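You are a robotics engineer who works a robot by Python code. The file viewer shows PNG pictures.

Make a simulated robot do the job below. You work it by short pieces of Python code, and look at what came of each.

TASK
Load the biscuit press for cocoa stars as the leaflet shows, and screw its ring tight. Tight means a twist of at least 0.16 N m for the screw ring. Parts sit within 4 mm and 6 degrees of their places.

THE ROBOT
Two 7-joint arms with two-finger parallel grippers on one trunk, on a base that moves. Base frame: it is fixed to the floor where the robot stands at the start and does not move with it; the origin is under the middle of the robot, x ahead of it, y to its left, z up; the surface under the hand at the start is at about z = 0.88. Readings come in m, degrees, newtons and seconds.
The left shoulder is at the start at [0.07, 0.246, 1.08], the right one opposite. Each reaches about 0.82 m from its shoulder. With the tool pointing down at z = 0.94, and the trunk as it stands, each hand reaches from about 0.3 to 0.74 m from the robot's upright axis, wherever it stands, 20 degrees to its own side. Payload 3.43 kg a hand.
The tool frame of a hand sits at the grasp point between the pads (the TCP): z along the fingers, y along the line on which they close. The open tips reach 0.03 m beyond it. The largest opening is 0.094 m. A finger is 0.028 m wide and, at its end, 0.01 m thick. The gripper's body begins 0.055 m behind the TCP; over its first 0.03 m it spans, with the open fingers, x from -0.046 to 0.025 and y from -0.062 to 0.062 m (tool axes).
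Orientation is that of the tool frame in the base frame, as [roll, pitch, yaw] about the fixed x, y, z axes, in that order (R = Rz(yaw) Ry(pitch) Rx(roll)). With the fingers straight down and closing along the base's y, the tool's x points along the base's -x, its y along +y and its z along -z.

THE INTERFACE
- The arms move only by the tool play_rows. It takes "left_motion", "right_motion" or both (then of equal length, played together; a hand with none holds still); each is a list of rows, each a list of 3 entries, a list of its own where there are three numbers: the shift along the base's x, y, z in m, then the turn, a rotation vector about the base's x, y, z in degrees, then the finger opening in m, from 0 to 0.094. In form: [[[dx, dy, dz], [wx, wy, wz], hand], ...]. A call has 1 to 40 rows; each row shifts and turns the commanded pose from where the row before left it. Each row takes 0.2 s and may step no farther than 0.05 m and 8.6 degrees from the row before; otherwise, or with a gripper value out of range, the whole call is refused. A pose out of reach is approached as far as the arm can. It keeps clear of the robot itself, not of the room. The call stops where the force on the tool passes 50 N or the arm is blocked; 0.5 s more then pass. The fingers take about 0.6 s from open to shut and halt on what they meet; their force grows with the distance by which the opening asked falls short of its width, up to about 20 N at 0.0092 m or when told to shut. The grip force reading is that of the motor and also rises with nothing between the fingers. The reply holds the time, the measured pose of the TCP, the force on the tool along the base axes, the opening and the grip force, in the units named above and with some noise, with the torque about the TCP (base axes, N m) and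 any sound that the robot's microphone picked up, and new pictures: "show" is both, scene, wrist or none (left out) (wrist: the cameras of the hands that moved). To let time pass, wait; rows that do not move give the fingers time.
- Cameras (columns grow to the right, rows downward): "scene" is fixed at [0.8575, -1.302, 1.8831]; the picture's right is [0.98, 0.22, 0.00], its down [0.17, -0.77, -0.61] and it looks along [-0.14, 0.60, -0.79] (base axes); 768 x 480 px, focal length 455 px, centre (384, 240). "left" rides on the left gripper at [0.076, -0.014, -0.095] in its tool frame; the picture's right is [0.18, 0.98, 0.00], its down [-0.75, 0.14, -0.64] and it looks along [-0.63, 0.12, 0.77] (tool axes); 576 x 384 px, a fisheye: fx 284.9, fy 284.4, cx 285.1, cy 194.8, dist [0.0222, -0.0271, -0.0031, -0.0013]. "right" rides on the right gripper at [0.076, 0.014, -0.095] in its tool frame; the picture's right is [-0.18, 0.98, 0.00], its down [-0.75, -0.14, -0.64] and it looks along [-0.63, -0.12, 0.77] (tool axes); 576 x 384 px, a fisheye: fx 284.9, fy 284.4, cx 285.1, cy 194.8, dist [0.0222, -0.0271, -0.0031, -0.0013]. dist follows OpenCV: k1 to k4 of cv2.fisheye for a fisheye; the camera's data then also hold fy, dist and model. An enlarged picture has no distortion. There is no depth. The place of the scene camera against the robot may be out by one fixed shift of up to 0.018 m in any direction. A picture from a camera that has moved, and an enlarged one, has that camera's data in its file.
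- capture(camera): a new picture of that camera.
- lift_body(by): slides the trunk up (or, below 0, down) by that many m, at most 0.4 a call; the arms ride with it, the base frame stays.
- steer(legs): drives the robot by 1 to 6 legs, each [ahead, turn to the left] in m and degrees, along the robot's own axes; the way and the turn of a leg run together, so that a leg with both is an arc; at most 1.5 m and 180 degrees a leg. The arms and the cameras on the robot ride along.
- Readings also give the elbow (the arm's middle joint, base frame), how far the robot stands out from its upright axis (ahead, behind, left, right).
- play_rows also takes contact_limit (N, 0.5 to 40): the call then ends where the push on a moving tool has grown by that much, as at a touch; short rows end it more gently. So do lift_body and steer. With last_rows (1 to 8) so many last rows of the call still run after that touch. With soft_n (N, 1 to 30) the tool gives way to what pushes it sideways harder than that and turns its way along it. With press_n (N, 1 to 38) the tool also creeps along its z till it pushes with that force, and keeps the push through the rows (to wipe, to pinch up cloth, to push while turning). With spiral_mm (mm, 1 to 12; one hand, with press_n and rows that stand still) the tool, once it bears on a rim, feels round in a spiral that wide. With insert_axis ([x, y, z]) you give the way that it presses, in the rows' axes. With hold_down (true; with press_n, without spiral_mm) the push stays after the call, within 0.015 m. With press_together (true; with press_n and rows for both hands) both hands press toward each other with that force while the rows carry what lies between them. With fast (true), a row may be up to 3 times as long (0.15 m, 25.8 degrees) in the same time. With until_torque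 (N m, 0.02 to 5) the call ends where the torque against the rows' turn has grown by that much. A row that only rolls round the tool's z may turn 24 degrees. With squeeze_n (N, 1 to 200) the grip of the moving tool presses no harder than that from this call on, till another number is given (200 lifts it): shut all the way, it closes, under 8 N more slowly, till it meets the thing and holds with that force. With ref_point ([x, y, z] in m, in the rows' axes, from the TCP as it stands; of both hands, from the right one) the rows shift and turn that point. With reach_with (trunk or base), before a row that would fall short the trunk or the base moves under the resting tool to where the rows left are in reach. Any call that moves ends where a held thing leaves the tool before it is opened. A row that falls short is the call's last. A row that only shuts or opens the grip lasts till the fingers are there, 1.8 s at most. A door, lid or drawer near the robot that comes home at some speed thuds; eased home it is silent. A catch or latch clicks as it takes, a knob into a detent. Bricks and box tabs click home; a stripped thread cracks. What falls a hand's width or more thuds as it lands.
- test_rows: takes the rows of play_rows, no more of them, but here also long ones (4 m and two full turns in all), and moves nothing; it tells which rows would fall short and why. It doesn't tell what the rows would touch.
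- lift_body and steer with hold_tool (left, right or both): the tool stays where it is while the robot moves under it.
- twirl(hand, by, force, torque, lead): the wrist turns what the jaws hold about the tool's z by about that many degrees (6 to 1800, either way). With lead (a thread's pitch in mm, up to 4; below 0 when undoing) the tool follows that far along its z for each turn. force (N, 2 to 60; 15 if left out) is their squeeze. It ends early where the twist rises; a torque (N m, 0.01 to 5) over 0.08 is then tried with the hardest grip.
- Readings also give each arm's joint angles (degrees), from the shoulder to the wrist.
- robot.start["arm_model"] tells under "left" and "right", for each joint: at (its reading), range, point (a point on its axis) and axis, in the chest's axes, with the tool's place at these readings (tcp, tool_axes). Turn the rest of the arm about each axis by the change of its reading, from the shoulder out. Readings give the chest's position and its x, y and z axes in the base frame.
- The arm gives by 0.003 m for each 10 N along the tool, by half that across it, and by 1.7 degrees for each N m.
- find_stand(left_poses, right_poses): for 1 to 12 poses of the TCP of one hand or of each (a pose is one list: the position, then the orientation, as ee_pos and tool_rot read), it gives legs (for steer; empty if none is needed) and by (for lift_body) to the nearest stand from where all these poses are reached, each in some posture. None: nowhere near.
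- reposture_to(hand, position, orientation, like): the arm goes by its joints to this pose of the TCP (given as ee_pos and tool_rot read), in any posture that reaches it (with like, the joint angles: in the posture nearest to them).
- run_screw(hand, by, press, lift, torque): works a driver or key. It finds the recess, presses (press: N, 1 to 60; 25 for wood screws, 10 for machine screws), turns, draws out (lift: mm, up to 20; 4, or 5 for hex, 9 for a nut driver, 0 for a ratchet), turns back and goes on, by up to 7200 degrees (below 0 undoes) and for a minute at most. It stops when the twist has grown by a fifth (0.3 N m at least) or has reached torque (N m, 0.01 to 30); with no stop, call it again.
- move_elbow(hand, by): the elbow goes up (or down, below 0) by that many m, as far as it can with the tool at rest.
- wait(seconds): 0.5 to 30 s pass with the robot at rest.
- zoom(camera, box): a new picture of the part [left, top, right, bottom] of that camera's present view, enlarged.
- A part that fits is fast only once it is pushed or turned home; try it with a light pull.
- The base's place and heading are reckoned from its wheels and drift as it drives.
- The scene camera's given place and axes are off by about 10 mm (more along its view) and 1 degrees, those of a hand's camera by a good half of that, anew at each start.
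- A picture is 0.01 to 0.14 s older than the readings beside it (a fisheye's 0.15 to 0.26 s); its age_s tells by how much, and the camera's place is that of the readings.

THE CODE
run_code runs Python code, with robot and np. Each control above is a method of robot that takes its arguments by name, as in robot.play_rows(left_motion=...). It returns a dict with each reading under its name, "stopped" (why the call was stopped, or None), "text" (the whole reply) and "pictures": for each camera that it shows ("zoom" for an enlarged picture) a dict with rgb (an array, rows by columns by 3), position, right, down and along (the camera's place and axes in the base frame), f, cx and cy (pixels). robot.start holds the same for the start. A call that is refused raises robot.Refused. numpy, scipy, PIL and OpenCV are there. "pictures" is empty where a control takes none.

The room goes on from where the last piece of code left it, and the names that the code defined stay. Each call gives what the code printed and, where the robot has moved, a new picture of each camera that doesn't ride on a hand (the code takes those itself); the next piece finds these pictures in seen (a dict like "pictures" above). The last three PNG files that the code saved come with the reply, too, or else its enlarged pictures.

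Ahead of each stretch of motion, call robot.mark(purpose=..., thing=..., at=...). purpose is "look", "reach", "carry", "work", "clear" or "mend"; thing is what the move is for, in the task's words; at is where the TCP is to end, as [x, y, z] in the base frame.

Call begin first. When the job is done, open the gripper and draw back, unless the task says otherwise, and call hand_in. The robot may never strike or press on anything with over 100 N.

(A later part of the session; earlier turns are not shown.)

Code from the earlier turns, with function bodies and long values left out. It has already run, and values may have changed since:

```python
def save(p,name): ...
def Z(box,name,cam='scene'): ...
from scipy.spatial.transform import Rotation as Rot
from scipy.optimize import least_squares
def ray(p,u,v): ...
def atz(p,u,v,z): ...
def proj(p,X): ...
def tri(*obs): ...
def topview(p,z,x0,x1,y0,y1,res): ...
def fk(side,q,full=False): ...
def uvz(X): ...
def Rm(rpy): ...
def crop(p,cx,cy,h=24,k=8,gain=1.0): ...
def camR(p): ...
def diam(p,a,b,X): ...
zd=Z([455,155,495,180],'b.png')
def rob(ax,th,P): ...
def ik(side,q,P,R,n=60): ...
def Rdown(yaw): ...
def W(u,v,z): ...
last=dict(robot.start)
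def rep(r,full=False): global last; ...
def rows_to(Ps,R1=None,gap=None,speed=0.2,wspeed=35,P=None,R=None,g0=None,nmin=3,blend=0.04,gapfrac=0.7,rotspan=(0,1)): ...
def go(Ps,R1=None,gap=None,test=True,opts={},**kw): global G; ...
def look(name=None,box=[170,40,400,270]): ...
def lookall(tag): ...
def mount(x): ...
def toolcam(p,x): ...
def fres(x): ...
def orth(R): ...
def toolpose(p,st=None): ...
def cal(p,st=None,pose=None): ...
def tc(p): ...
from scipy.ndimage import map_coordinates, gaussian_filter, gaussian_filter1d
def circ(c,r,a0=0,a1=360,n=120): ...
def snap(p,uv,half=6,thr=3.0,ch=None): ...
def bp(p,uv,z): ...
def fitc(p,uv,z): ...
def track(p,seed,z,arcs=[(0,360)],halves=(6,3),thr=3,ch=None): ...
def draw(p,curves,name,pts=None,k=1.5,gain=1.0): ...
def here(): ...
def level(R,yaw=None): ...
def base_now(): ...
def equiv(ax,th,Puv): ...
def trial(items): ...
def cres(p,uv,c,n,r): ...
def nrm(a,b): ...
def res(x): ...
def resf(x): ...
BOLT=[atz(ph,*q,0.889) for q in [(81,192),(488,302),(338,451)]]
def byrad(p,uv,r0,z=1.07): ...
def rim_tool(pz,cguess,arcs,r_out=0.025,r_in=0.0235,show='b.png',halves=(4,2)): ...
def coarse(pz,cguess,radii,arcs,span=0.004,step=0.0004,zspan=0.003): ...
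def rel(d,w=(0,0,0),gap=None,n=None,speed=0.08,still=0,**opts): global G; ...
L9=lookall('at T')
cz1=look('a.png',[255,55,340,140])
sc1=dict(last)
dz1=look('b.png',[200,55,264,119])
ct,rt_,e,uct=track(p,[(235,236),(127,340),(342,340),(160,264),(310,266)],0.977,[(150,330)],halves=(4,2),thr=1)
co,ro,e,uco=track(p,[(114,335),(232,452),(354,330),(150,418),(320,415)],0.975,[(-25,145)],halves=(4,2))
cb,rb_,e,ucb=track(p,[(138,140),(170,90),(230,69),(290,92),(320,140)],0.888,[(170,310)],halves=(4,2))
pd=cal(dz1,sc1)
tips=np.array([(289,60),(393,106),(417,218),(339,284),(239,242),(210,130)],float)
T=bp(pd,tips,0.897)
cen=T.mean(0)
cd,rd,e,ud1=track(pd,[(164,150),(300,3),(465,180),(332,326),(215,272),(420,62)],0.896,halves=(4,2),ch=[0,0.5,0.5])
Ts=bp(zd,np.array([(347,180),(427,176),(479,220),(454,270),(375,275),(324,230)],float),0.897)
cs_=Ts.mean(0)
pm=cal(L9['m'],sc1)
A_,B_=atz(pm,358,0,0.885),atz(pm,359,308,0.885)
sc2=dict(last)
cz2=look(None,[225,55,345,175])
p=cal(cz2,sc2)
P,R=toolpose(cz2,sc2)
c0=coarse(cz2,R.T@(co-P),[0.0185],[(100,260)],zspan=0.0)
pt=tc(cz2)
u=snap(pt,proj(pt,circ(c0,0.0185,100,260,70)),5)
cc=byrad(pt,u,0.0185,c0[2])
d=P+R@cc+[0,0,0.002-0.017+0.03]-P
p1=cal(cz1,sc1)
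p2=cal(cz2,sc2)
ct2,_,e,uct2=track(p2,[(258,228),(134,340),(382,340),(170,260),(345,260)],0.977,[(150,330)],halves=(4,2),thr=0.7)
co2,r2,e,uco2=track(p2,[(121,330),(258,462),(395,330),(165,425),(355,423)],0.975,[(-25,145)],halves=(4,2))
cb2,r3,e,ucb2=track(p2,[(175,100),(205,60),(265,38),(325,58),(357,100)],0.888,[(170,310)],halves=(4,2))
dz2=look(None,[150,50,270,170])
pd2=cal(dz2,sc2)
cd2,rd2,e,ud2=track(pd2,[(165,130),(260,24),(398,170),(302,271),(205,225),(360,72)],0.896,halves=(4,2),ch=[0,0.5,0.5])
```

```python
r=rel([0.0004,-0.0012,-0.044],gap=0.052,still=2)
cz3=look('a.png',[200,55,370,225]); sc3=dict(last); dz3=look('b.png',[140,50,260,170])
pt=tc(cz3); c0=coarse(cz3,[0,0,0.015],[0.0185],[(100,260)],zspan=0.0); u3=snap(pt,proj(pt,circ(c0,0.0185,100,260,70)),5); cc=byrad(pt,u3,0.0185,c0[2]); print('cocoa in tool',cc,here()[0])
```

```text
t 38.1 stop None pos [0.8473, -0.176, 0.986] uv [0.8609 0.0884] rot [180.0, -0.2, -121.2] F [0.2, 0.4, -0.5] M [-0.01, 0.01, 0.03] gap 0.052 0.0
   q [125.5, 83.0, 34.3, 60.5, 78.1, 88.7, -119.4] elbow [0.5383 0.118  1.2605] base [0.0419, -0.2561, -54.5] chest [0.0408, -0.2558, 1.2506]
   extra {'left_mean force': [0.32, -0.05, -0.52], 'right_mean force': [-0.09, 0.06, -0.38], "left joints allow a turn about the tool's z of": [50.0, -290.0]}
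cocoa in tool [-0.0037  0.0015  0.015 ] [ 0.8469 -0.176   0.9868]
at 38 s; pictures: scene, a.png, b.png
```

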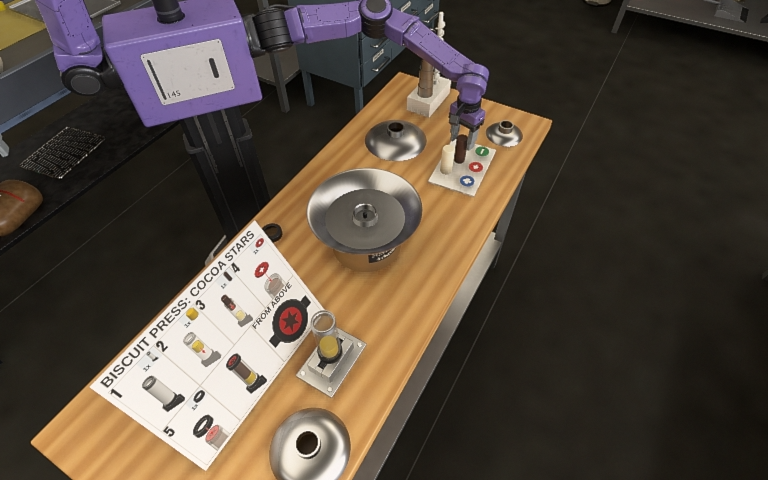

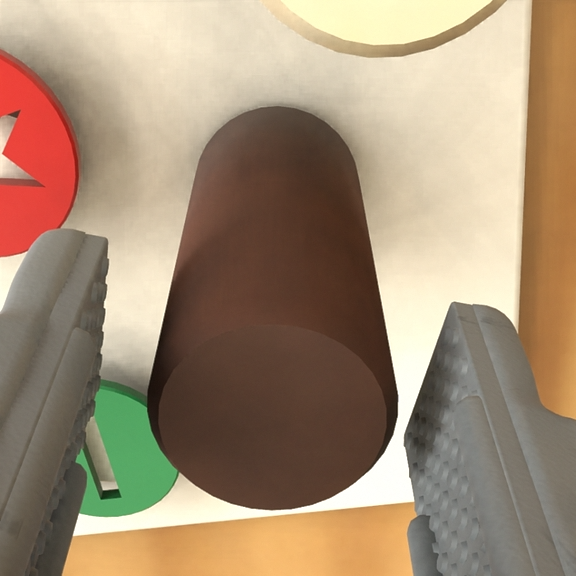

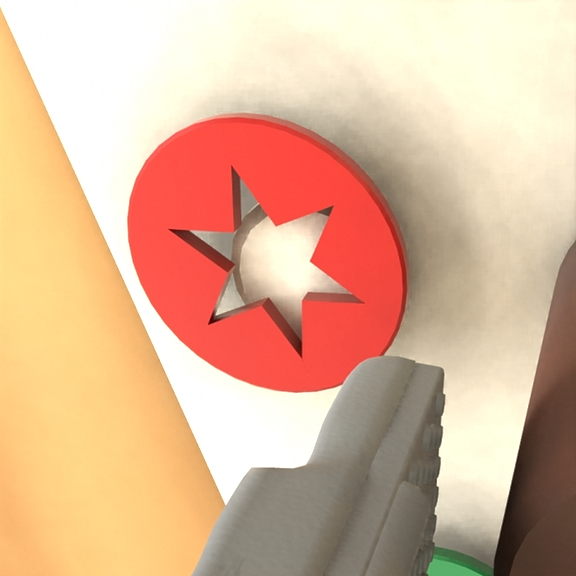

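```python
p3=cal(cz3,sc3)
co3,r3,e,uco3=track(p3,[(148,400),(275,510),(398,400),(180,470),(370,470)],0.975,[(-20,140)],halves=(4,2))
cb3,r4,e,ucb3=track(p3,[(200,160),(228,122),(278,106),(328,124),(353,160)],0.888,[(175,305)],halves=(4,2))
for z in (0.965,0.97,0.975,0.98): print(z,fitc(p1,uco,z)[:2],fitc(p3,uco3,z)[:2])
for z in (0.875,0.88,0.885,0.89): print(z,fitc(p1,ucb,z)[:2],fitc(p3,ucb3,z)[:2])
pd3=cal(dz3,sc3)
cd3,rd3,e,ud3=track(pd3,[(128,215),(235,113),(407,285),(295,392),(180,335),(355,175)],0.896,[(-230,70)],halves=(4,2),ch=[0,0.5,0.5])
for z in (0.885,0.89,0.895,0.9): print('disc',z,fitc(pd,ud1,z)[:2],fitc(pd3,ud3,z)[:2])
tips3=np.array([(231.5,165),(334,206),(366,303),(302,358),(208,324),(168,229)],float)
for z in (0.885,0.89,0.895,0.9):
    A_=bp(pd,tips,z);B_=bp(pd3,tips3,z); print(z,A_.mean(0),B_.mean(0),np.linalg.norm(A_-A_.mean(0),axis=1).mean(),np.linalg.norm(B_-B_.mean(0),axis=1).mean())
print(np.degrees(np.arctan2((B_-B_.mean(0))[:,1],(B_-B_.mean(0))[:,0]))%60)
```

```text
0.965 (array([ 0.847 , -0.1708,  0.965 ]), np.float64(0.01918070637893561)) (array([ 0.8492, -0.1677,  0.965 ]), np.float64(0.019718214821284014))
0.97 (array([ 0.8464, -0.1726,  0.97  ]), np.float64(0.018816265704824486)) (array([ 0.8479, -0.171 ,  0.97  ]), np.float64(0.018853566357905464))
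0.975 (array([ 0.8458, -0.1745,  0.975 ]), np.float64(0.018451823256263995)) (array([ 0.8465, -0.1743,  0.975 ]), np.float64(0.017989043298607288))
0.98 (array([ 0.8453, -0.1763,  0.98  ]), np.float64(0.01808737905464861)) (array([ 0.8452, -0.1777,  0.98  ]), np.float64(0.01712461382815664))
0.875 (array([ 0.8472, -0.1704,  0.875 ]), np.float64(0.019225083379806687)) (array([ 0.8485, -0.1701,  0.875 ]), np.float64(0.019802814825829015))
0.88 (array([ 0.8468, -0.1718,  0.88  ]), np.float64(0.01895287941495918)) (array([ 0.8478, -0.1719,  0.88  ]), np.float64(0.019317081194639433))
0.885 (array([ 0.8464, -0.1732,  0.885 ]), np.float64(0.018680675202563637)) (array([ 0.847 , -0.1737,  0.885 ]), np.float64(0.01883134975229331))
0.89 (array([ 0.8459, -0.1746,  0.89  ]), np.float64(0.018408470743135605)) (array([ 0.8463, -0.1755,  0.89  ]), np.float64(0.018345620498426717))
disc 0.885 (array([ 0.9056, -0.2039,  0.885 ]), np.float64(0.023231319672153472)) (array([ 0.9087, -0.2044,  0.885 ]), np.float64(0.02397126437170585))
disc 0.89 (array([ 0.9043, -0.2048,  0.89  ]), np.float64(0.022892799386480343)) (array([ 0.9064, -0.2054,  0.89  ]), np.float64(0.02335301298591681))
disc 0.895 (array([ 0.903 , -0.2057,  0.895 ]), np.float64(0.022554279023986507)) (array([ 0.9041, -0.2064,  0.895 ]), np.float64(0.022734760626166407))
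disc 0.9 (array([ 0.9017, -0.2067,  0.9   ]), np.float64(0.022215758585842807)) (array([ 0.9018, -0.2075,  0.9   ]), np.float64(0.022116507300084052))
0.885 [ 0.9057 -0.2037  0.885 ] [ 0.909  -0.2042  0.885 ] 0.01647818349613708 0.017121432411236873
0.89 [ 0.9044 -0.2046  0.89  ] [ 0.9066 -0.2052  0.89  ] 0.01623806683322174 0.01667983726832431
0.895 [ 0.9031 -0.2055  0.895 ] [ 0.9043 -0.2062  0.895 ] 0.01599795017030647 0.016238242125411757
0.9 [ 0.9018 -0.2065  0.9   ] [ 0.902  -0.2073  0.9   ] 0.015757833507391166 0.015796646982499208
[17.7034 17.4191 18.1082 17.5019 17.4651 17.8703]
at 38 s; pictures: none, as the robot has not moved
```

```python
rows=[[[0.0002,0.0026,0],[0,0,0],0.046],[[0,0,0],[0,0,0],0.046],[[0,0,0],[0,0,0],0.0],[[0,0,0],[0,0,0],0.0]]
r=rep(robot.play_rows(left_motion=rows,squeeze_n=9)); G=0.0
cz4=look('a.png',[200,55,370,225]); sc4=dict(last)
if 0.032<r['left_finger_gap']<0.039:
    robot.mark(purpose='carry',thing='cocoa dough to the barrel of the biscuit press',at=[0.643,-0.919,1.103])
    P,R=here()
    r=go([[P[0],P[1],1.04],[P[0],P[1]-0.005,1.205]],None,P=P)
    cz5=look('b.png',[200,55,370,225])
```

```text
t 39.8 stop None pos [0.8454, -0.1731, 0.987] uv [0.8582 0.0906] rot [180.0, -0.2, -121.2] F [-0.3, -0.6, -1.1] M [0.01, -0.02, 0.01] gap 0.0363 7.5
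   q [125.8, 83.3, 34.3, 60.4, 77.8, 88.9, -119.8] elbow [0.5353 0.1177 1.2584] base [0.0419, -0.2561, -54.5] chest [0.0407, -0.2559, 1.2506]
   extra {'left_mean force': [0.02, 0.11, -0.15], 'right_mean force': [-0.17, -0.03, -0.01], "left joints allow a turn about the tool's z of": [50.0, -290.0]}
t 42.4 stop None pos [0.8471, -0.1786, 1.2055] uv [0.8615 0.0859] rot [179.8, 0.0, -121.1] F [0.6, -0.4, -0.5] M [-0.01, 0.01, 0.01] gap 0.0362 7.6
   q [151.0, 75.9, 37.6, 53.8, 48.2, 130.4, -141.8] elbow [0.5366 0.1083 1.3154] base [0.0419, -0.2561, -54.5] chest [0.0411, -0.2559, 1.2506]
   extra {"left joints allow a turn about the tool's z of": [30.0, -320.0]}
at 42 s; pictures: scene, a.png, b.png
```

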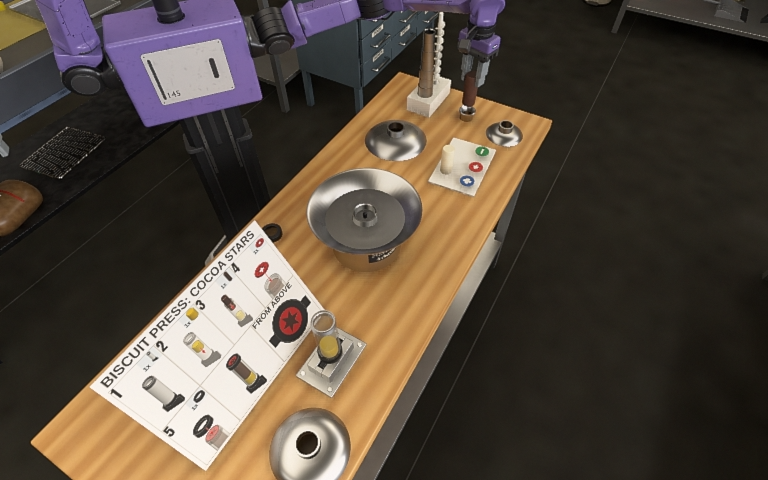

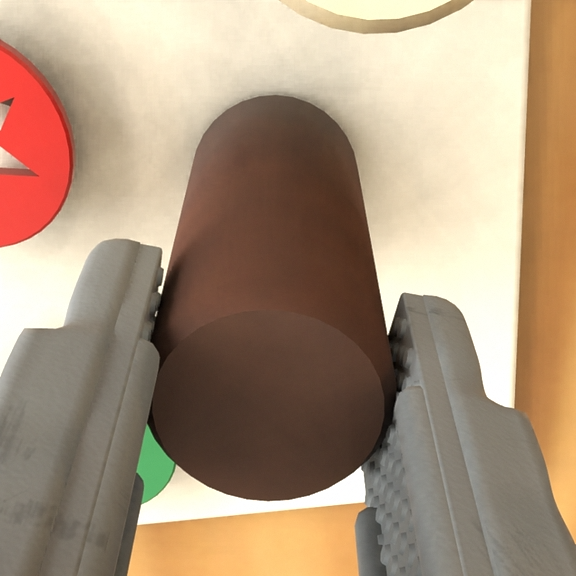

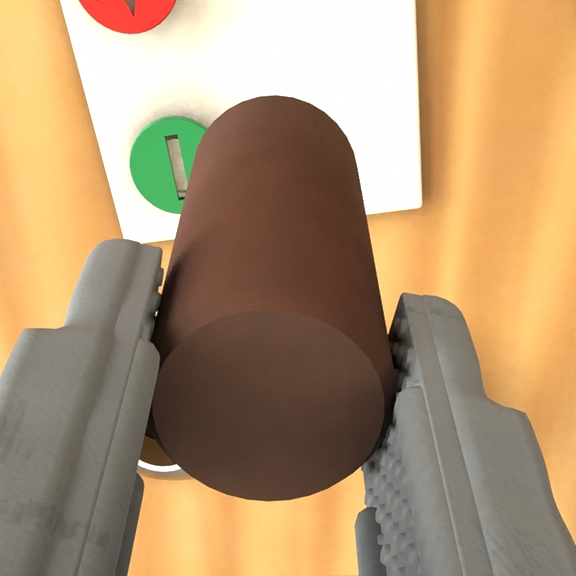

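```python
r=rep(robot.steer(legs=[[0,-27.5],[0.11,-21.5]])); print(base_now())
L10=lookall('cocoa at B'); save(L10['w'],'a.png'); cz6=look('b.png',[200,35,370,205]); sc6_=dict(last)
pt=tc(cz5)
cbt,rbt,e,u5=track(pt,[(197,150),(225,112),(275,96),(326,114),(352,152)],0.099,[(-62,66)],halves=(4,2)); print(cbt,rbt,byrad(pt,u5,0.0185,0.099))
ctt,rtt,e,u6=track(pt,[(165,452),(215,490),(268,500),(320,490),(360,462)],0.014,[(130,230)],halves=(4,2)); print(ctt,rtt,byrad(pt,u6,0.0185,0.014))
Z([280,270,376,350],'c.png');
```

```text
t 46.1 stop None pos [0.628, -0.9198, 1.2053] uv [ 0.8767 -0.6869] rot [179.9, 0.0, -169.7] F [-0.6, 0.8, -1.0] M [-0.03, 0.03, 0.02] gap 0.0362 8.0
   q [151.1, 76.0, 37.5, 53.9, 48.2, 130.4, -141.7] elbow [ 0.6772 -0.4293  1.3158] base [0.04, -0.3688, -103.0] chest [0.0365, -0.3661, 1.2496]
(array([ 0.1496, -0.3394]), -85.4)
[0.0007 0.0001 0.099 ] 0.01857262812521324 [0.001  0.     0.0983]
[-0.002   0.0007  0.014 ] 0.017527989403371812 [-0.0062  0.0013  0.0199]
at 46 s; pictures: scene, a.png, b.png, c.png
```

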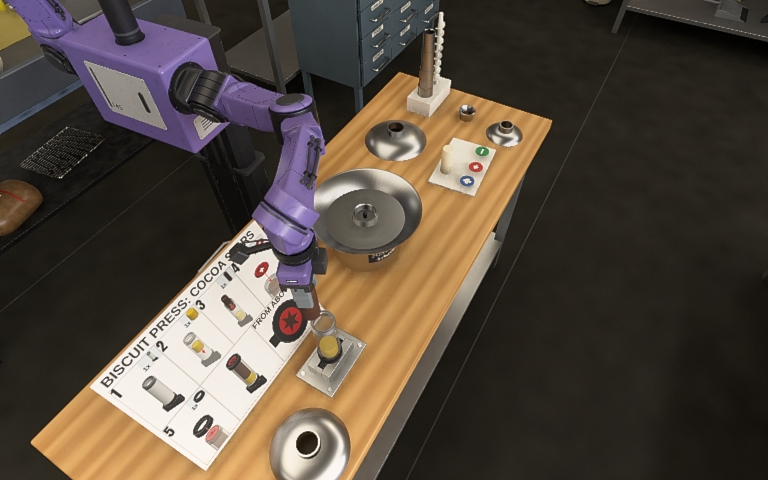

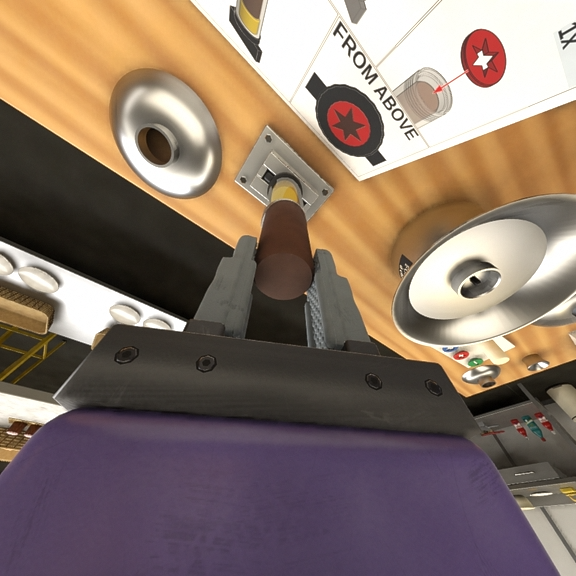

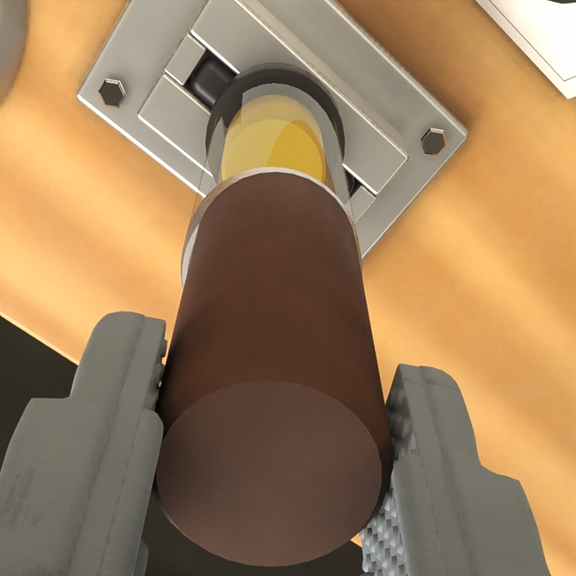

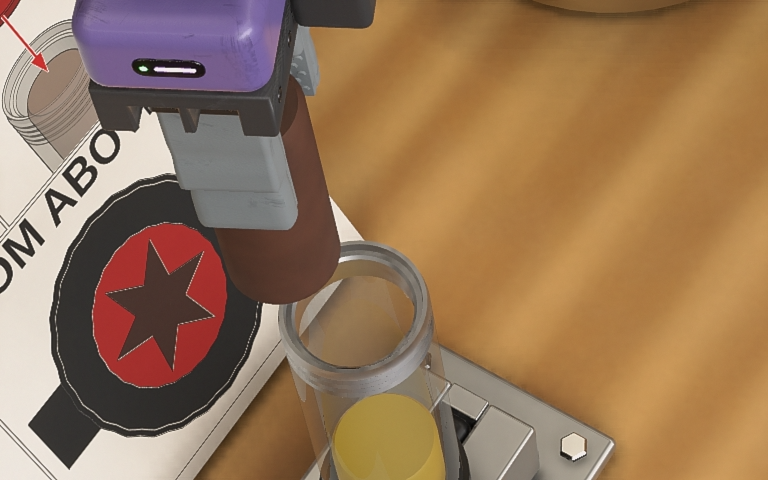

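```python
p=cal(cz6,sc6_); b0,b1=atz(p,112,92,0.889),atz(p,433,141,0.889); est=(b0+b1)/2+[0.0006,-0.0002,0]; print(b0,b1,est,np.linalg.norm(b0-b1),np.linalg.norm(BOLT[0]-BOLT[1]))
P,R=here(); cbot=np.array([0.0005,0.0001,0.101])
tgt=np.r_[(est[:2]+np.array([0.643,-0.919]))/2,1.07+0.022]
d=tgt-(P+R@cbot); print(d)
r=rel(d,still=2)
bz6=look('a.png',[240,50,340,150]); sb6=dict(last); P,R=here()
c0=coarse(bz6,R.T@(np.r_[est[:2],1.07]-P),[0.025,0.0235],[(-75,85)],span=0.006); c6,e=rim_tool(bz6,c0,[(-75,85)]); print(c0,c6,e,P+R@c6)
sc8=Z([294,295,350,330],'c.png')
```

```text
[ 0.6644 -0.9843  0.889 ] [ 0.6305 -0.8442  0.889 ] [ 0.648  -0.9144  0.889 ] 0.14419611416238606 0.14415586475315245
[ 0.0177  0.0027 -0.0121]
t 47.1 stop None pos [0.6472, -0.9164, 1.1928] uv [ 0.894  -0.6778] rot [179.8, 0.0, -169.7] F [-0.5, 0.5, -0.7] M [0.0, 0.0, -0.01] gap 0.0362 8.0
   q [148.7, 76.1, 37.7, 50.4, 50.1, 127.7, -143.4] elbow [ 0.6773 -0.4303  1.3105] base [0.04, -0.3688, -103.0] chest [0.036, -0.3675, 1.2487]
   extra {'left_mean force': [-0.03, -0.24, -1.22], 'right_mean force': [0.13, 0.22, -0.15], "left joints allow a turn about the tool's z of": [30.0, -320.0]}
[-0.002   0.0025  0.1257] [-0.0017  0.0022  0.1242] 0.6244228801494112 [ 0.647  -0.913   1.0685]
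at 47 s; pictures: scene, a.png, b.png, c.png
```

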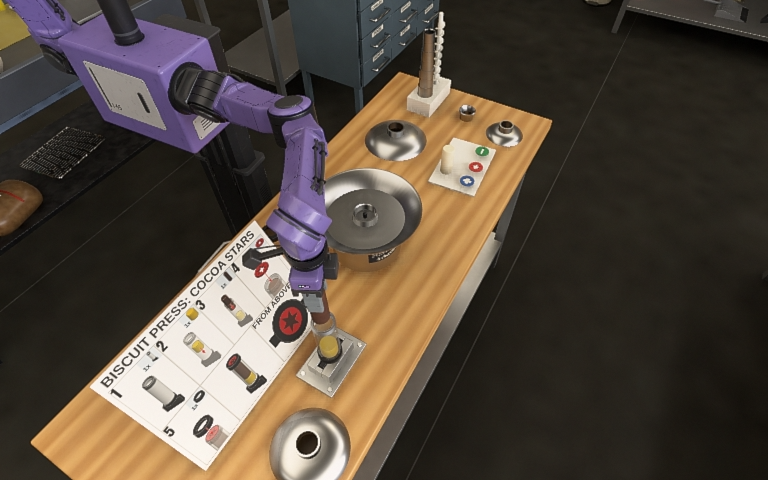

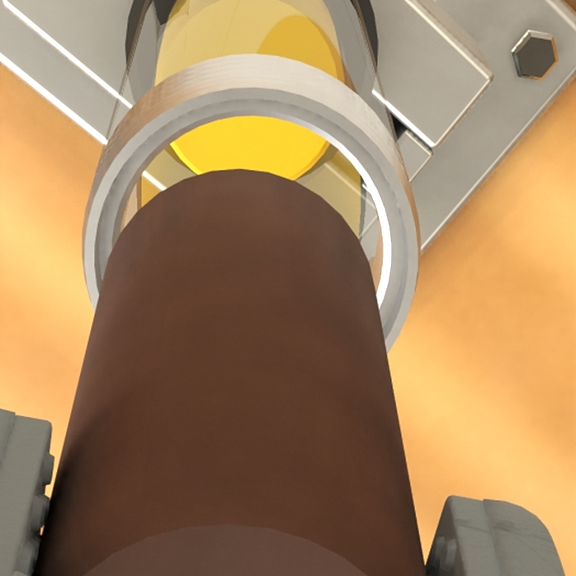

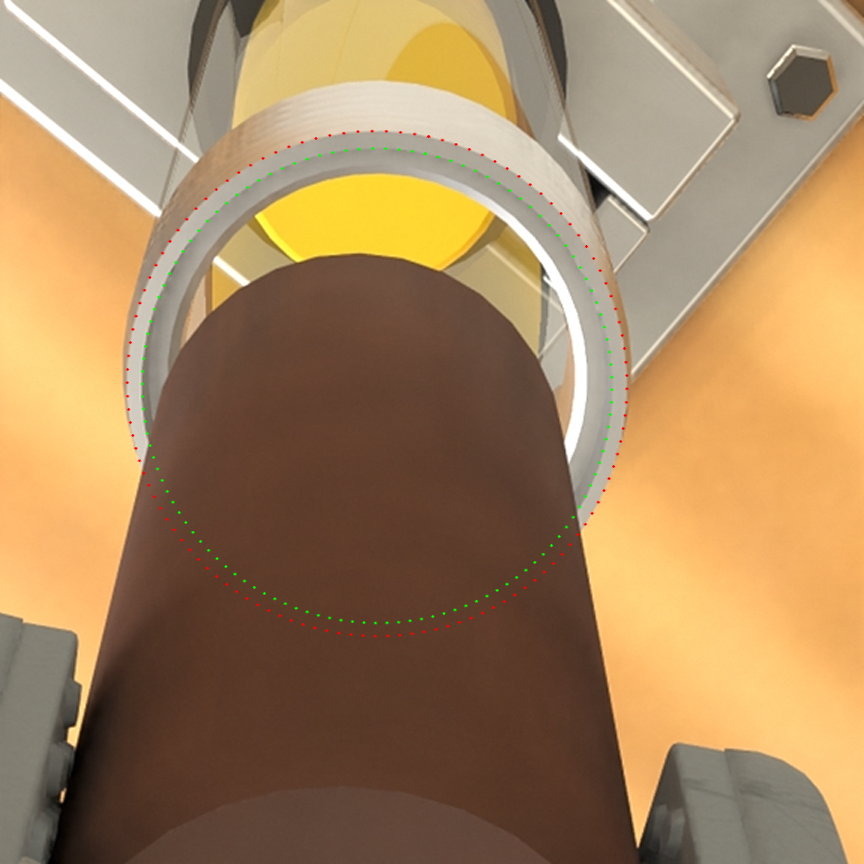

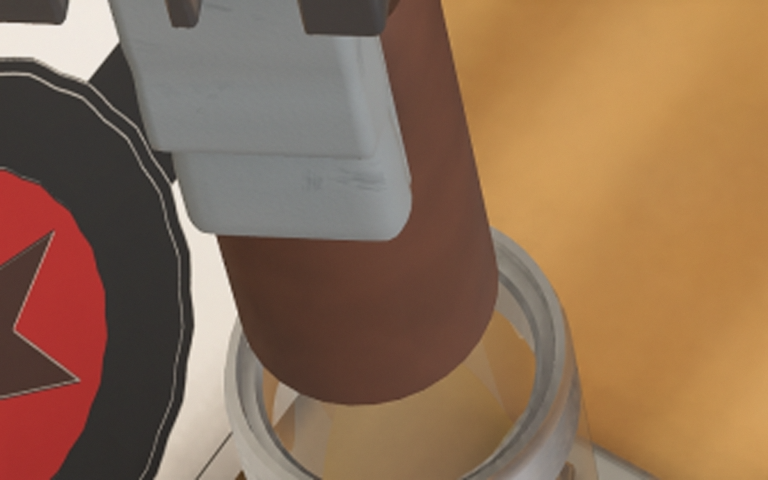

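```python
P,R=here()
dl=R@(c6-np.array([0.0005,0.0001,0.101])); dl[2]=0; print(dl)
rows=[[list(dl*0.5+[0,0,-0.003]),[0,0,0],0.0],[list(dl*0.5+[0,0,-0.005]),[0,0,0],0.0]]+[[[0,0,-0.005],[0,0,0],0.0]]*16+[[[0,0,-0.003],[0,0,0],0.0]]
robot.mark(purpose='carry',thing='cocoa dough into the barrel',at=[float(x) for x in P+dl+[0,0,-0.091]])
r=rep(robot.play_rows(left_motion=rows,contact_limit=4))
look('a.png',[190,45,380,235]); Z([280,300,380,380],'b.png');
```

```text
[0.0018 0.0026 0.    ]
t 51.3 stop None pos [0.6466, -0.9159, 1.1029] uv [ 0.8933 -0.6775] rot [179.9, 0.0, -169.7] F [0.7, 0.8, 0.3] M [-0.01, 0.0, 0.0] gap 0.0362 7.9
   q [142.4, 83.8, 38.2, 57.6, 56.4, 113.8, -132.8] elbow [ 0.6879 -0.4128  1.272 ] base [0.04, -0.3689, -103.0] chest [0.036, -0.3673, 1.2488]
   extra {"left joints allow a turn about the tool's z of": [40.0, -300.0]}
at 51 s; pictures: scene, a.png, b.png
```

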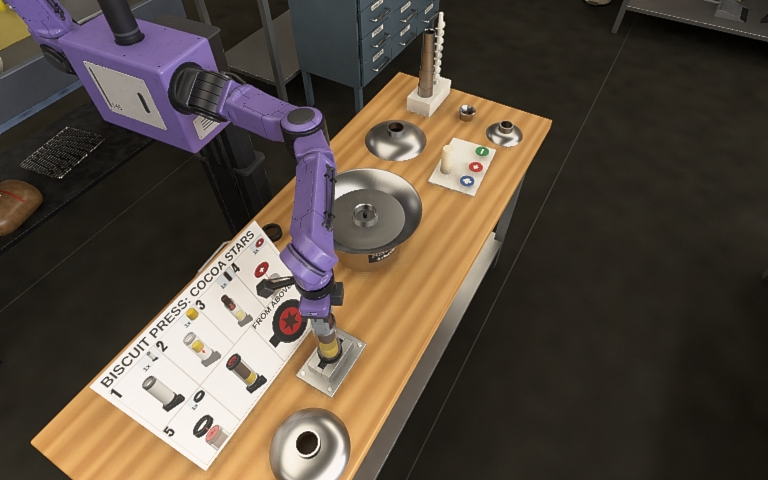

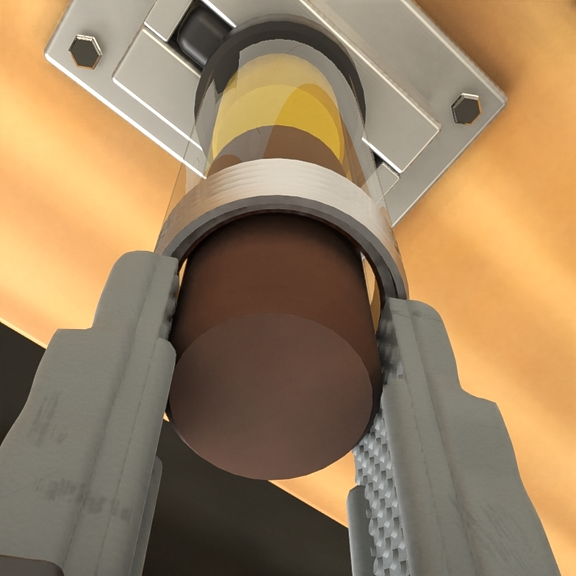

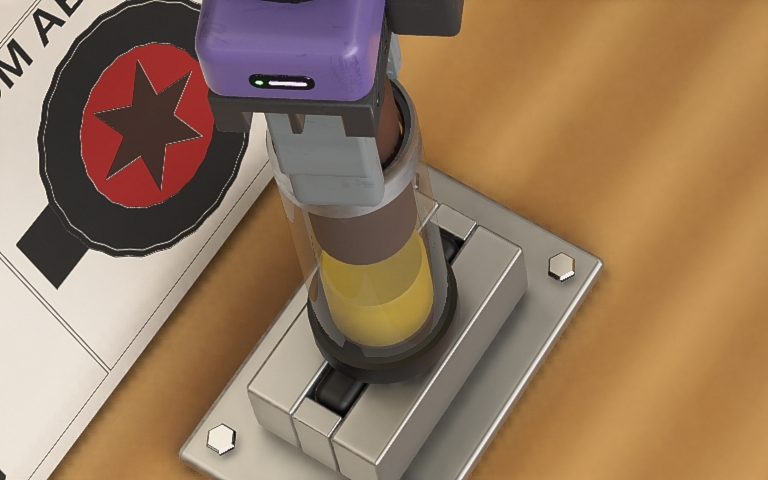

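```python
P,R=here()
robot.mark(purpose='clear',thing='cocoa dough in the barrel',at=[float(x) for x in P+[0,0,0.033]])
rows=[[[0,0,0],[0,0,0],0.062]]+[[[0,0,z],[0,0,0],0.062] for z in (0.008,0.017,0.008,0)]
r=rep(robot.play_rows(left_motion=rows)); G=0.062
bz7=look('a.png',[225,70,345,190]); Z([280,300,380,380],'b.png');
```

```text
t 52.8 stop None pos [0.6473, -0.9157, 1.1374] uv [ 0.8939 -0.6771] rot [179.9, 0.0, -169.7] F [-0.5, -0.9, -1.4] M [0.01, 0.01, -0.01] gap 0.0621 0.1
   q [145.9, 82.0, 38.1, 56.0, 52.8, 119.5, -136.4] elbow [ 0.6863 -0.4162  1.2869] base [0.04, -0.3689, -103.0] chest [0.0358, -0.3674, 1.2487]
   extra {"left joints allow a turn about the tool's z of": [30.0, -310.0]}
at 53 s; pictures: scene, a.png, b.png
```

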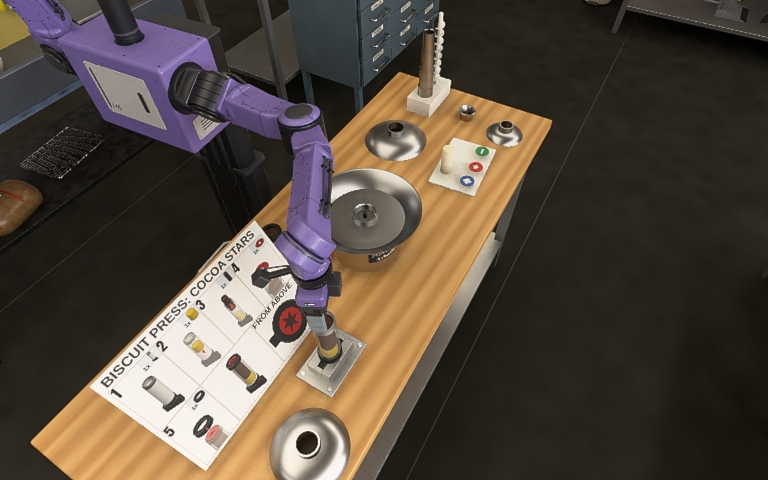

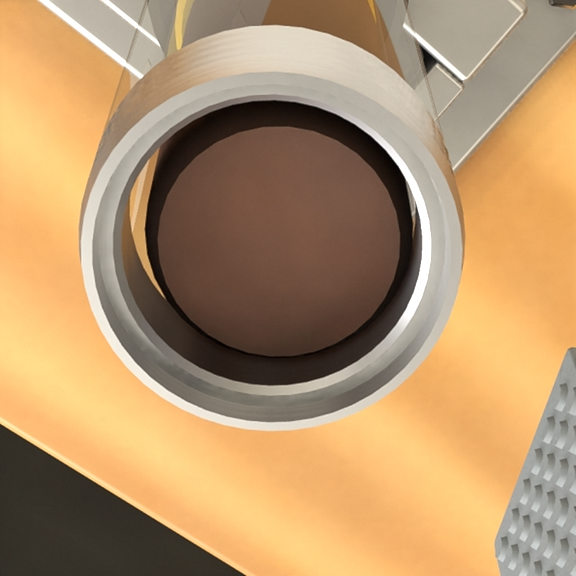

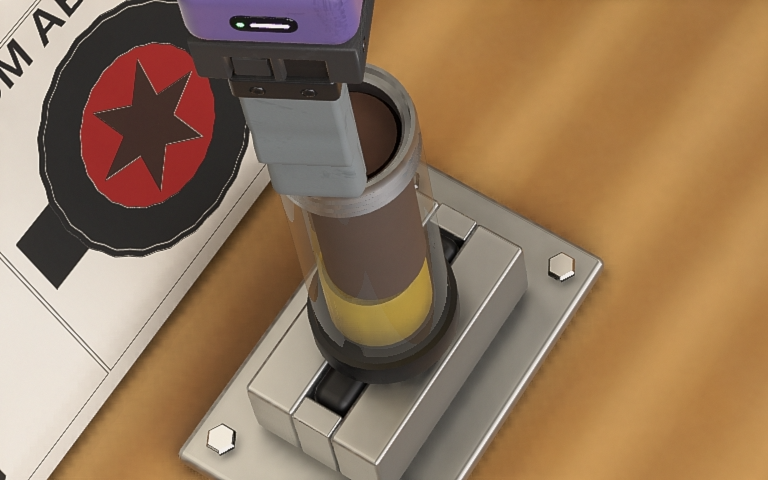

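```python
c0=coarse(bz7,[0,0,0.067],[0.025,0.0235],[(-180,180)]); c7,e=rim_tool(bz7,c0,[(-180,180)],show=None); P,R=here(); print(c7,e,P+R@c7)
BARREL2=P+R@c7
p=tc(bz7); uo=snap(p,proj(p,circ(c7,0.025,0,360,180)),2,1); ui=snap(p,proj(p,circ(c7,0.0235,0,360,180)),2,1)
f=least_squares(lambda x:np.r_[cres(p,uo,x[:3],nrm(x[3],x[4]),0.025),cres(p,ui,x[:3],nrm(x[3],x[4]),x[5])]/5e-5,np.r_[c7,0,0,0.0235],x_scale=1e-3,loss='cauchy')
print(f.x[:3],np.degrees(f.x[3:5]),f.x[5],'tool tilt',np.degrees(R.T@[0,0,-1]))
L11=lookall('cocoa in')
robot.mark(purpose='reach',thing='red star disc',at=[0.902,-0.207,0.927])
r=rep(robot.steer(legs=[[-0.17,0],[0,40]])); print(base_now())
L12=lookall('at T2'); save(L12['w'],'a.png'); save(L12['m'],'b.png')
```

```text
[0.001  0.0009 0.0628] 0.5828334938071805 [ 0.6453 -0.9143  1.0737]
[0.0009 0.0009 0.0631] [-0.3238 -0.0784] 0.02352594911986631 tool tilt [ 0.0143 -0.1237 57.2956]
t 56.6 stop None pos [0.8953, -0.2174, 1.1355] uv [0.9191 0.0635] rot [179.9, 0.0, -129.0] F [-0.3, -0.2, -0.1] M [-0.04, 0.02, 0.04] gap 0.0621 0.1
   q [145.9, 82.0, 38.1, 56.1, 52.7, 119.6, -136.4] elbow [0.5917 0.1233 1.2841] base [0.0761, -0.1955, -62.2] chest [0.0767, -0.1969, 1.2495]
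(array([ 0.1317, -0.1633]), -44.6)
at 57 s; pictures: scene, a.png, b.png
```

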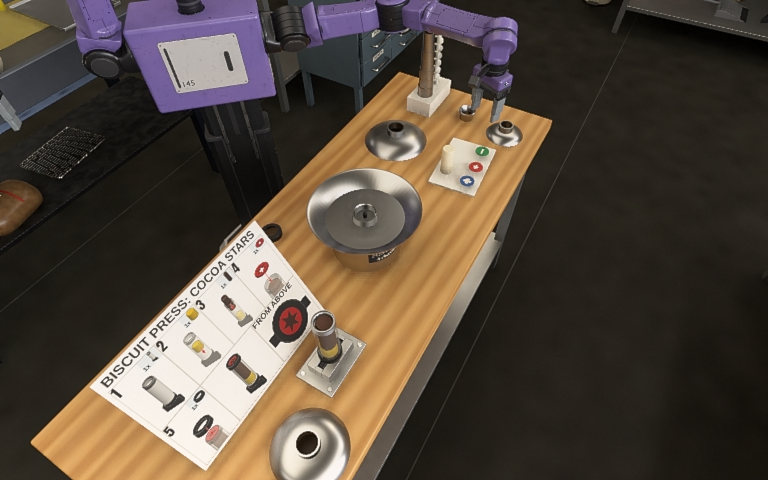

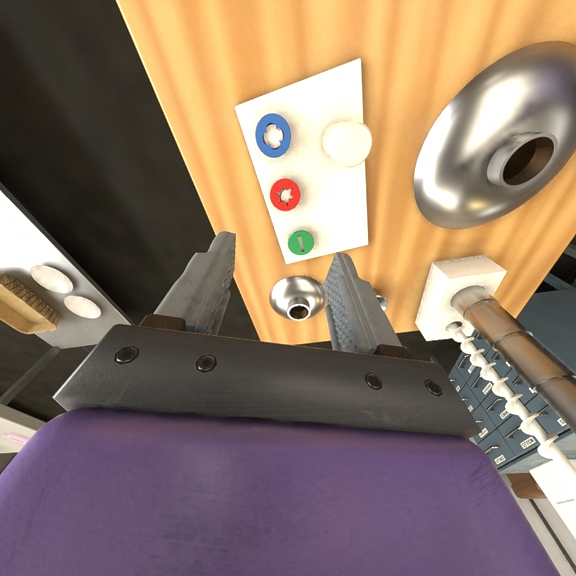

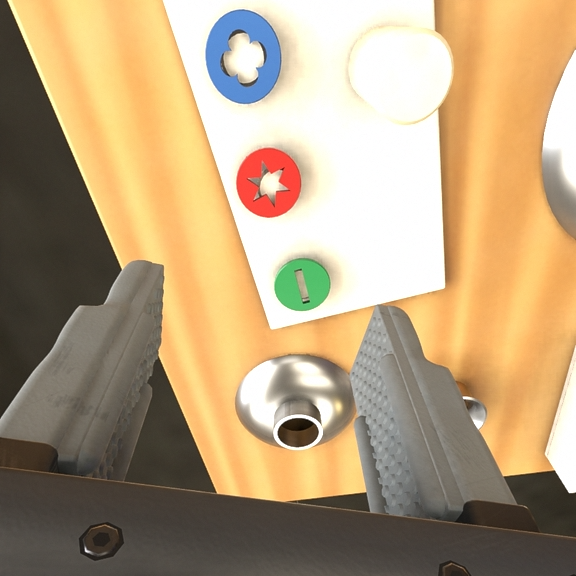

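```python
pm=cal(L12['m'],last); est=atz(pm,269,184,0.9); print(est, 'white',atz(pm,408,76,0.975))
rows=rows_to([[est[0],est[1],1.04],[est[0],est[1],0.96]],Rdown(-105),0.062,speed=0.16,P=here()[0],rotspan=(0,0.7))+[[[0,0,0],[0,0,0],0.062]]*3
print(robot.test_rows(left_motion=rows)['text'])
r=rep(robot.play_rows(left_motion=rows))
dz4=look('a.png',[225,70,345,190]); sd4=dict(last); L13=lookall('over disc'); save(L13['w'],'b.png'); print(toolpose(dz4)[0])
Z([420,100,548,180],'c.png');
```

```text
[ 0.9031 -0.2047  0.9   ] white [ 0.8145 -0.2334  0.975 ]
every row is in reach
t 59.0 stop None pos [0.9016, -0.2034, 0.9587] uv [0.9209 0.0787] rot [180.0, 0.1, -105.0] F [-0.3, 0.0, 0.0] M [0.0, -0.01, 0.01] gap 0.0621 0.1
   q [114.4, 79.8, 35.8, 51.9, 89.3, 82.5, -100.5] elbow [0.6042 0.1088 1.2566] base [0.0761, -0.1956, -62.2] chest [0.0762, -0.1969, 1.2495]
   extra {'left_mean force': [0.13, 0.22, -0.35], 'right_mean force': [0.29, 0.04, -0.09], "left joints allow a turn about the tool's z of": [70.0, -270.0]}
[ 0.9015 -0.2029  0.9593]
at 59 s; pictures: scene, a.png, b.png, c.png
```

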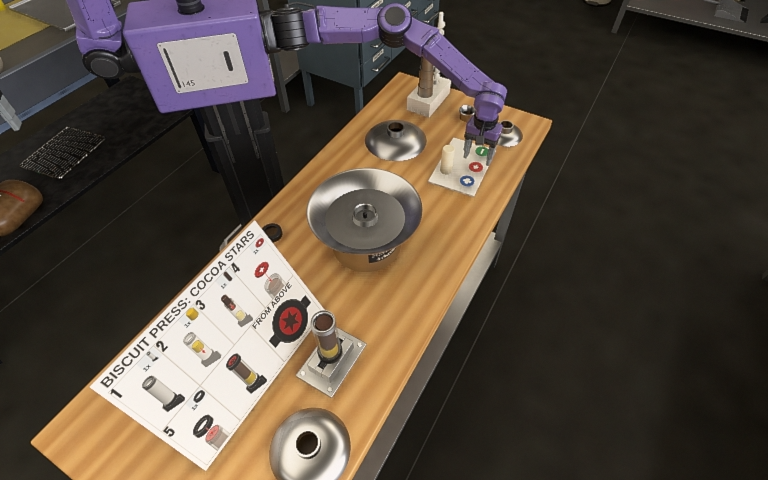

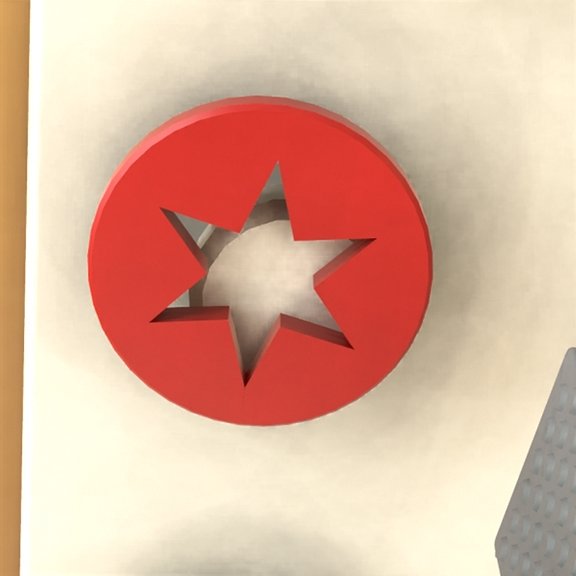

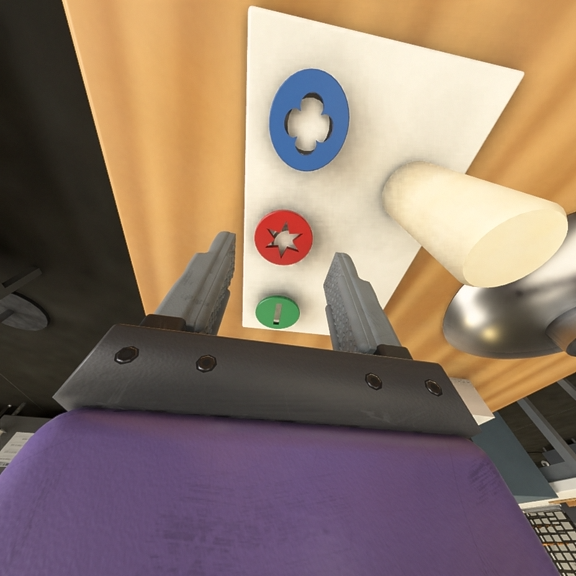

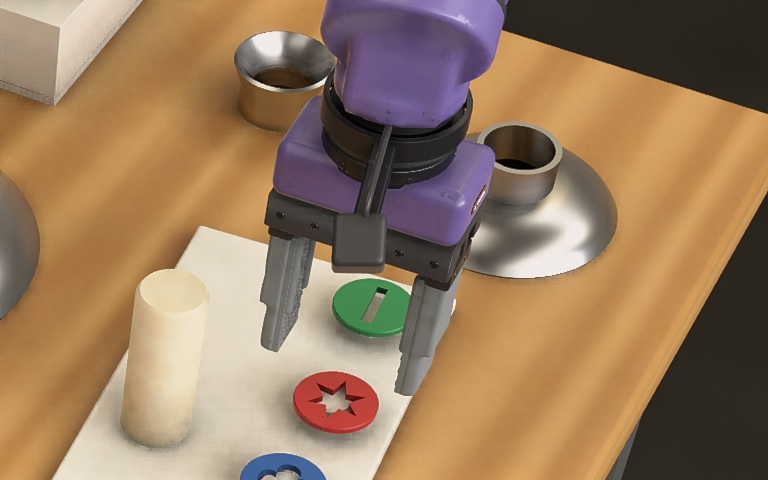

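```python
def star_edges(c,Ro,Ri,a0,n=10):
    segs=[]
    for k in range(12):
        a,b=np.radians(a0+30*k),np.radians(a0+30*(k+1)); ra,rb_=(Ro,Ri) if k%2==0 else (Ri,Ro)
        A_=np.array([ra*np.cos(a),ra*np.sin(a),0]); B_=np.array([rb_*np.cos(b),rb_*np.sin(b),0])
        segs.append(np.array(c)+A_+np.linspace(0.1,0.9,n)[:,None]*(B_-A_))
    return segs
p=tc(dz4)
tp=np.array([(278,160),(377,238),(354,349),(245,387),(149,322),(159,207)],float); inn=np.array([(294,240.5),(314,288),(280,328.5),(229,320),(199,274),(241,233)],float)
T=bp(p,tp,0.059); I=bp(p,inn,0.059); cen=(T.mean(0)+I.mean(0))/2
print(T.mean(0),I.mean(0),np.linalg.norm(T-cen,axis=1).mean(),np.linalg.norm(I-cen,axis=1).mean(),np.degrees(np.arctan2((T-cen)[:,1],(T-cen)[:,0]))%60)
cf,rf,e,uf=track(p,[(88,260),(130,370),(262,426),(380,383),(433,275)],0.0595,[(100,260)],halves=(4,2),ch=[0,0.5,0.5]); print('far',cf,rf,e)
cn,rn,e,un=track(p,[(105,190),(170,118),(260,96),(350,122),(415,195)],0.0625,[(-70,70)],halves=(4,2),ch=[0,0.5,0.5]); print('near',cn,rn,e)
n0=nrm(np.radians(-0.35),0)
f=least_squares(lambda x:np.r_[cres(p,uf,x[:3],n0,0.0225),cres(p,un,x[:3]+n0*x[3],n0,0.0225)]/5e-5,[0,0,0.06,0.003],x_scale=1e-3,loss='cauchy'); print(f.x,np.median(np.abs(f.fun)))
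D4=f.x.copy()
print('wall',proj(p,I[2]+[0,0,0.004]),proj(p,I[3]+[0,0,0.004]),proj(p,I[1]+[0,0,0.004]))
draw(p,[circ(D4[:3],0.0225),circ(D4[:3]+[0,0,D4[3]],0.0225),I+[0,0,0.004]],'a.png')
P,R=here(); print(P+R@D4[:3])
print('white top in tool',atz(tc(L13['w']),512,246,-0.016))
```

```text
[ 0.0008 -0.0004  0.059 ] [ 0.0007 -0.0005  0.059 ] 0.015887192157422597 0.007177680828096754 [57.4257 57.2078 56.9083 57.0035 57.1561 57.3586]
far [ 0.0008 -0.0005  0.0595] 0.022224616258106306 3.238205375889064e-06
near [ 0.001  -0.0005  0.0625] 0.02208177495596598 2.724813703873334e-05
[-0.0001 -0.0004  0.0614  0.0028] 0.41393212131049517
wall [[280.1729 314.3576]] [[230.0996 305.9459]] [[313.5486 274.2884]]
[ 0.9019 -0.2031  0.8976]
white top in tool [ 0.0519  0.0823 -0.016 ]
at 59 s; pictures: a.png
```

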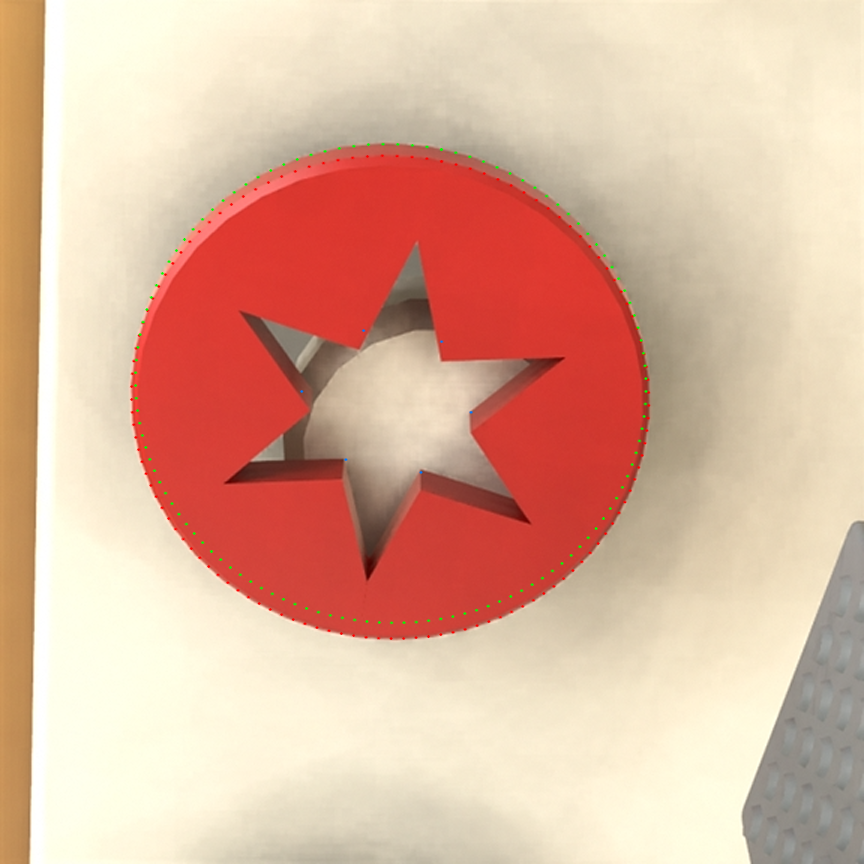

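```python
def disc_tool(pz,c0,a0,show='b.png',halves=(8,3,2),segsel=range(12),tilt=False):
    p=tc(pz); x=np.r_[c0,a0,0,0]
    def model(x):
        Rr=Rot.from_rotvec([-x[5],x[4]+np.radians(-0.35),0]).as_matrix()
        return [x[:3]+s@Rr.T for s in star_edges([0,0,0],0.016,0.0072,x[3])]
    im=gaussian_filter(np.asarray(pz['rgb']).astype(float),(0.6,0.6,0))
    for h in halves:
        obs=[]
        for k,s in enumerate(model(x)):
            if k not in segsel: continue
            uv=proj(p,s); t=uv[-1]-uv[0]; t/=np.linalg.norm(t); nn=np.array([t[1],-t[0]])
            if nn@(uv.mean(0)-proj(p,x[:3])[0])<0: nn=-nn
            ss=np.arange(h,-h-0.01,-0.25)
            for j,q in enumerate(uv):
                pts=q+ss[:,None]*nn; prof=np.stack([map_coordinates(im[:,:,c],[pts[:,1],pts[:,0]],order=1) for c in range(3)],1)
                g=np.linalg.norm(gaussian_filter1d(prof,1.5,axis=0,order=1),axis=1)*4
                pk=[i for i in range(1,len(g)-1) if g[i]>=g[i-1] and g[i]>g[i+1] and g[i]>9]
                if pk: obs.append((k,j,pts[pk[0]],nn))
        def res(y):
            M=[proj(p,s) for s in model(y)]
            return np.r_[[(M[k][j]-q)@nn/0.3 for k,j,q,nn in obs],y[4:]/(0.1 if tilt else 1e-4)]
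        f=least_squares(res,x,x_scale=[1e-3]*3+[1,0.01,0.01],loss='cauchy'); x=f.x
    if show: draw(p,[np.vstack(model(x)),circ(x[:3]+[0,0,0.0006],0.02243),circ(x[:3]+[0,0,0.0034],0.02243)],show)
    return x,np.median(np.abs(f.fun)),len(obs)
print(disc_tool(dz4,[0.0003,-0.0004,0.060],57.2,show=None))
P,R=here(); d=R@np.array([0.0003,-0.0004,0]); d[2]=-0.0338
r=rel(d,gap=0.054,still=3)
dz5=look('a.png',[200,85,360,245]); sd5=dict(last); print(here()[0]-P)
print(disc_tool(dz5,[0,0,0.0264],57.2))
sd5s=Z([450,150,502,182],'c.png')
```

```text
(array([-0.0009, -0.0003,  0.0624, 57.2375,  0.    , -0.    ]), np.float64(0.8305783830108879), 120)
t 60.5 stop None pos [0.902, -0.2042, 0.9257] uv [0.9215 0.0781] rot [180.0, 0.0, -105.1] F [-1.1, 0.2, 1.0] M [0.03, 0.0, 0.0] gap 0.0539 0.0
   q [104.2, 76.2, 36.9, 48.2, 99.7, 76.0, -101.0] elbow [0.6129 0.0948 1.2464] base [0.0761, -0.1956, -62.2] chest [0.0763, -0.1969, 1.2495]
   extra {'left_mean force': [0.23, 0.15, -0.3], 'right_mean force': [-0.04, -0.02, 0.31], "left joints allow a turn about the tool's z of": [70.0, -270.0]}
[ 0.0002 -0.0007 -0.0328]
(array([-0.0015,  0.0001,  0.0287, 57.1973,  0.    , -0.    ]), np.float64(0.7645857665444373), 120)
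at 61 s; pictures: scene, a.png, b.png, c.png
```

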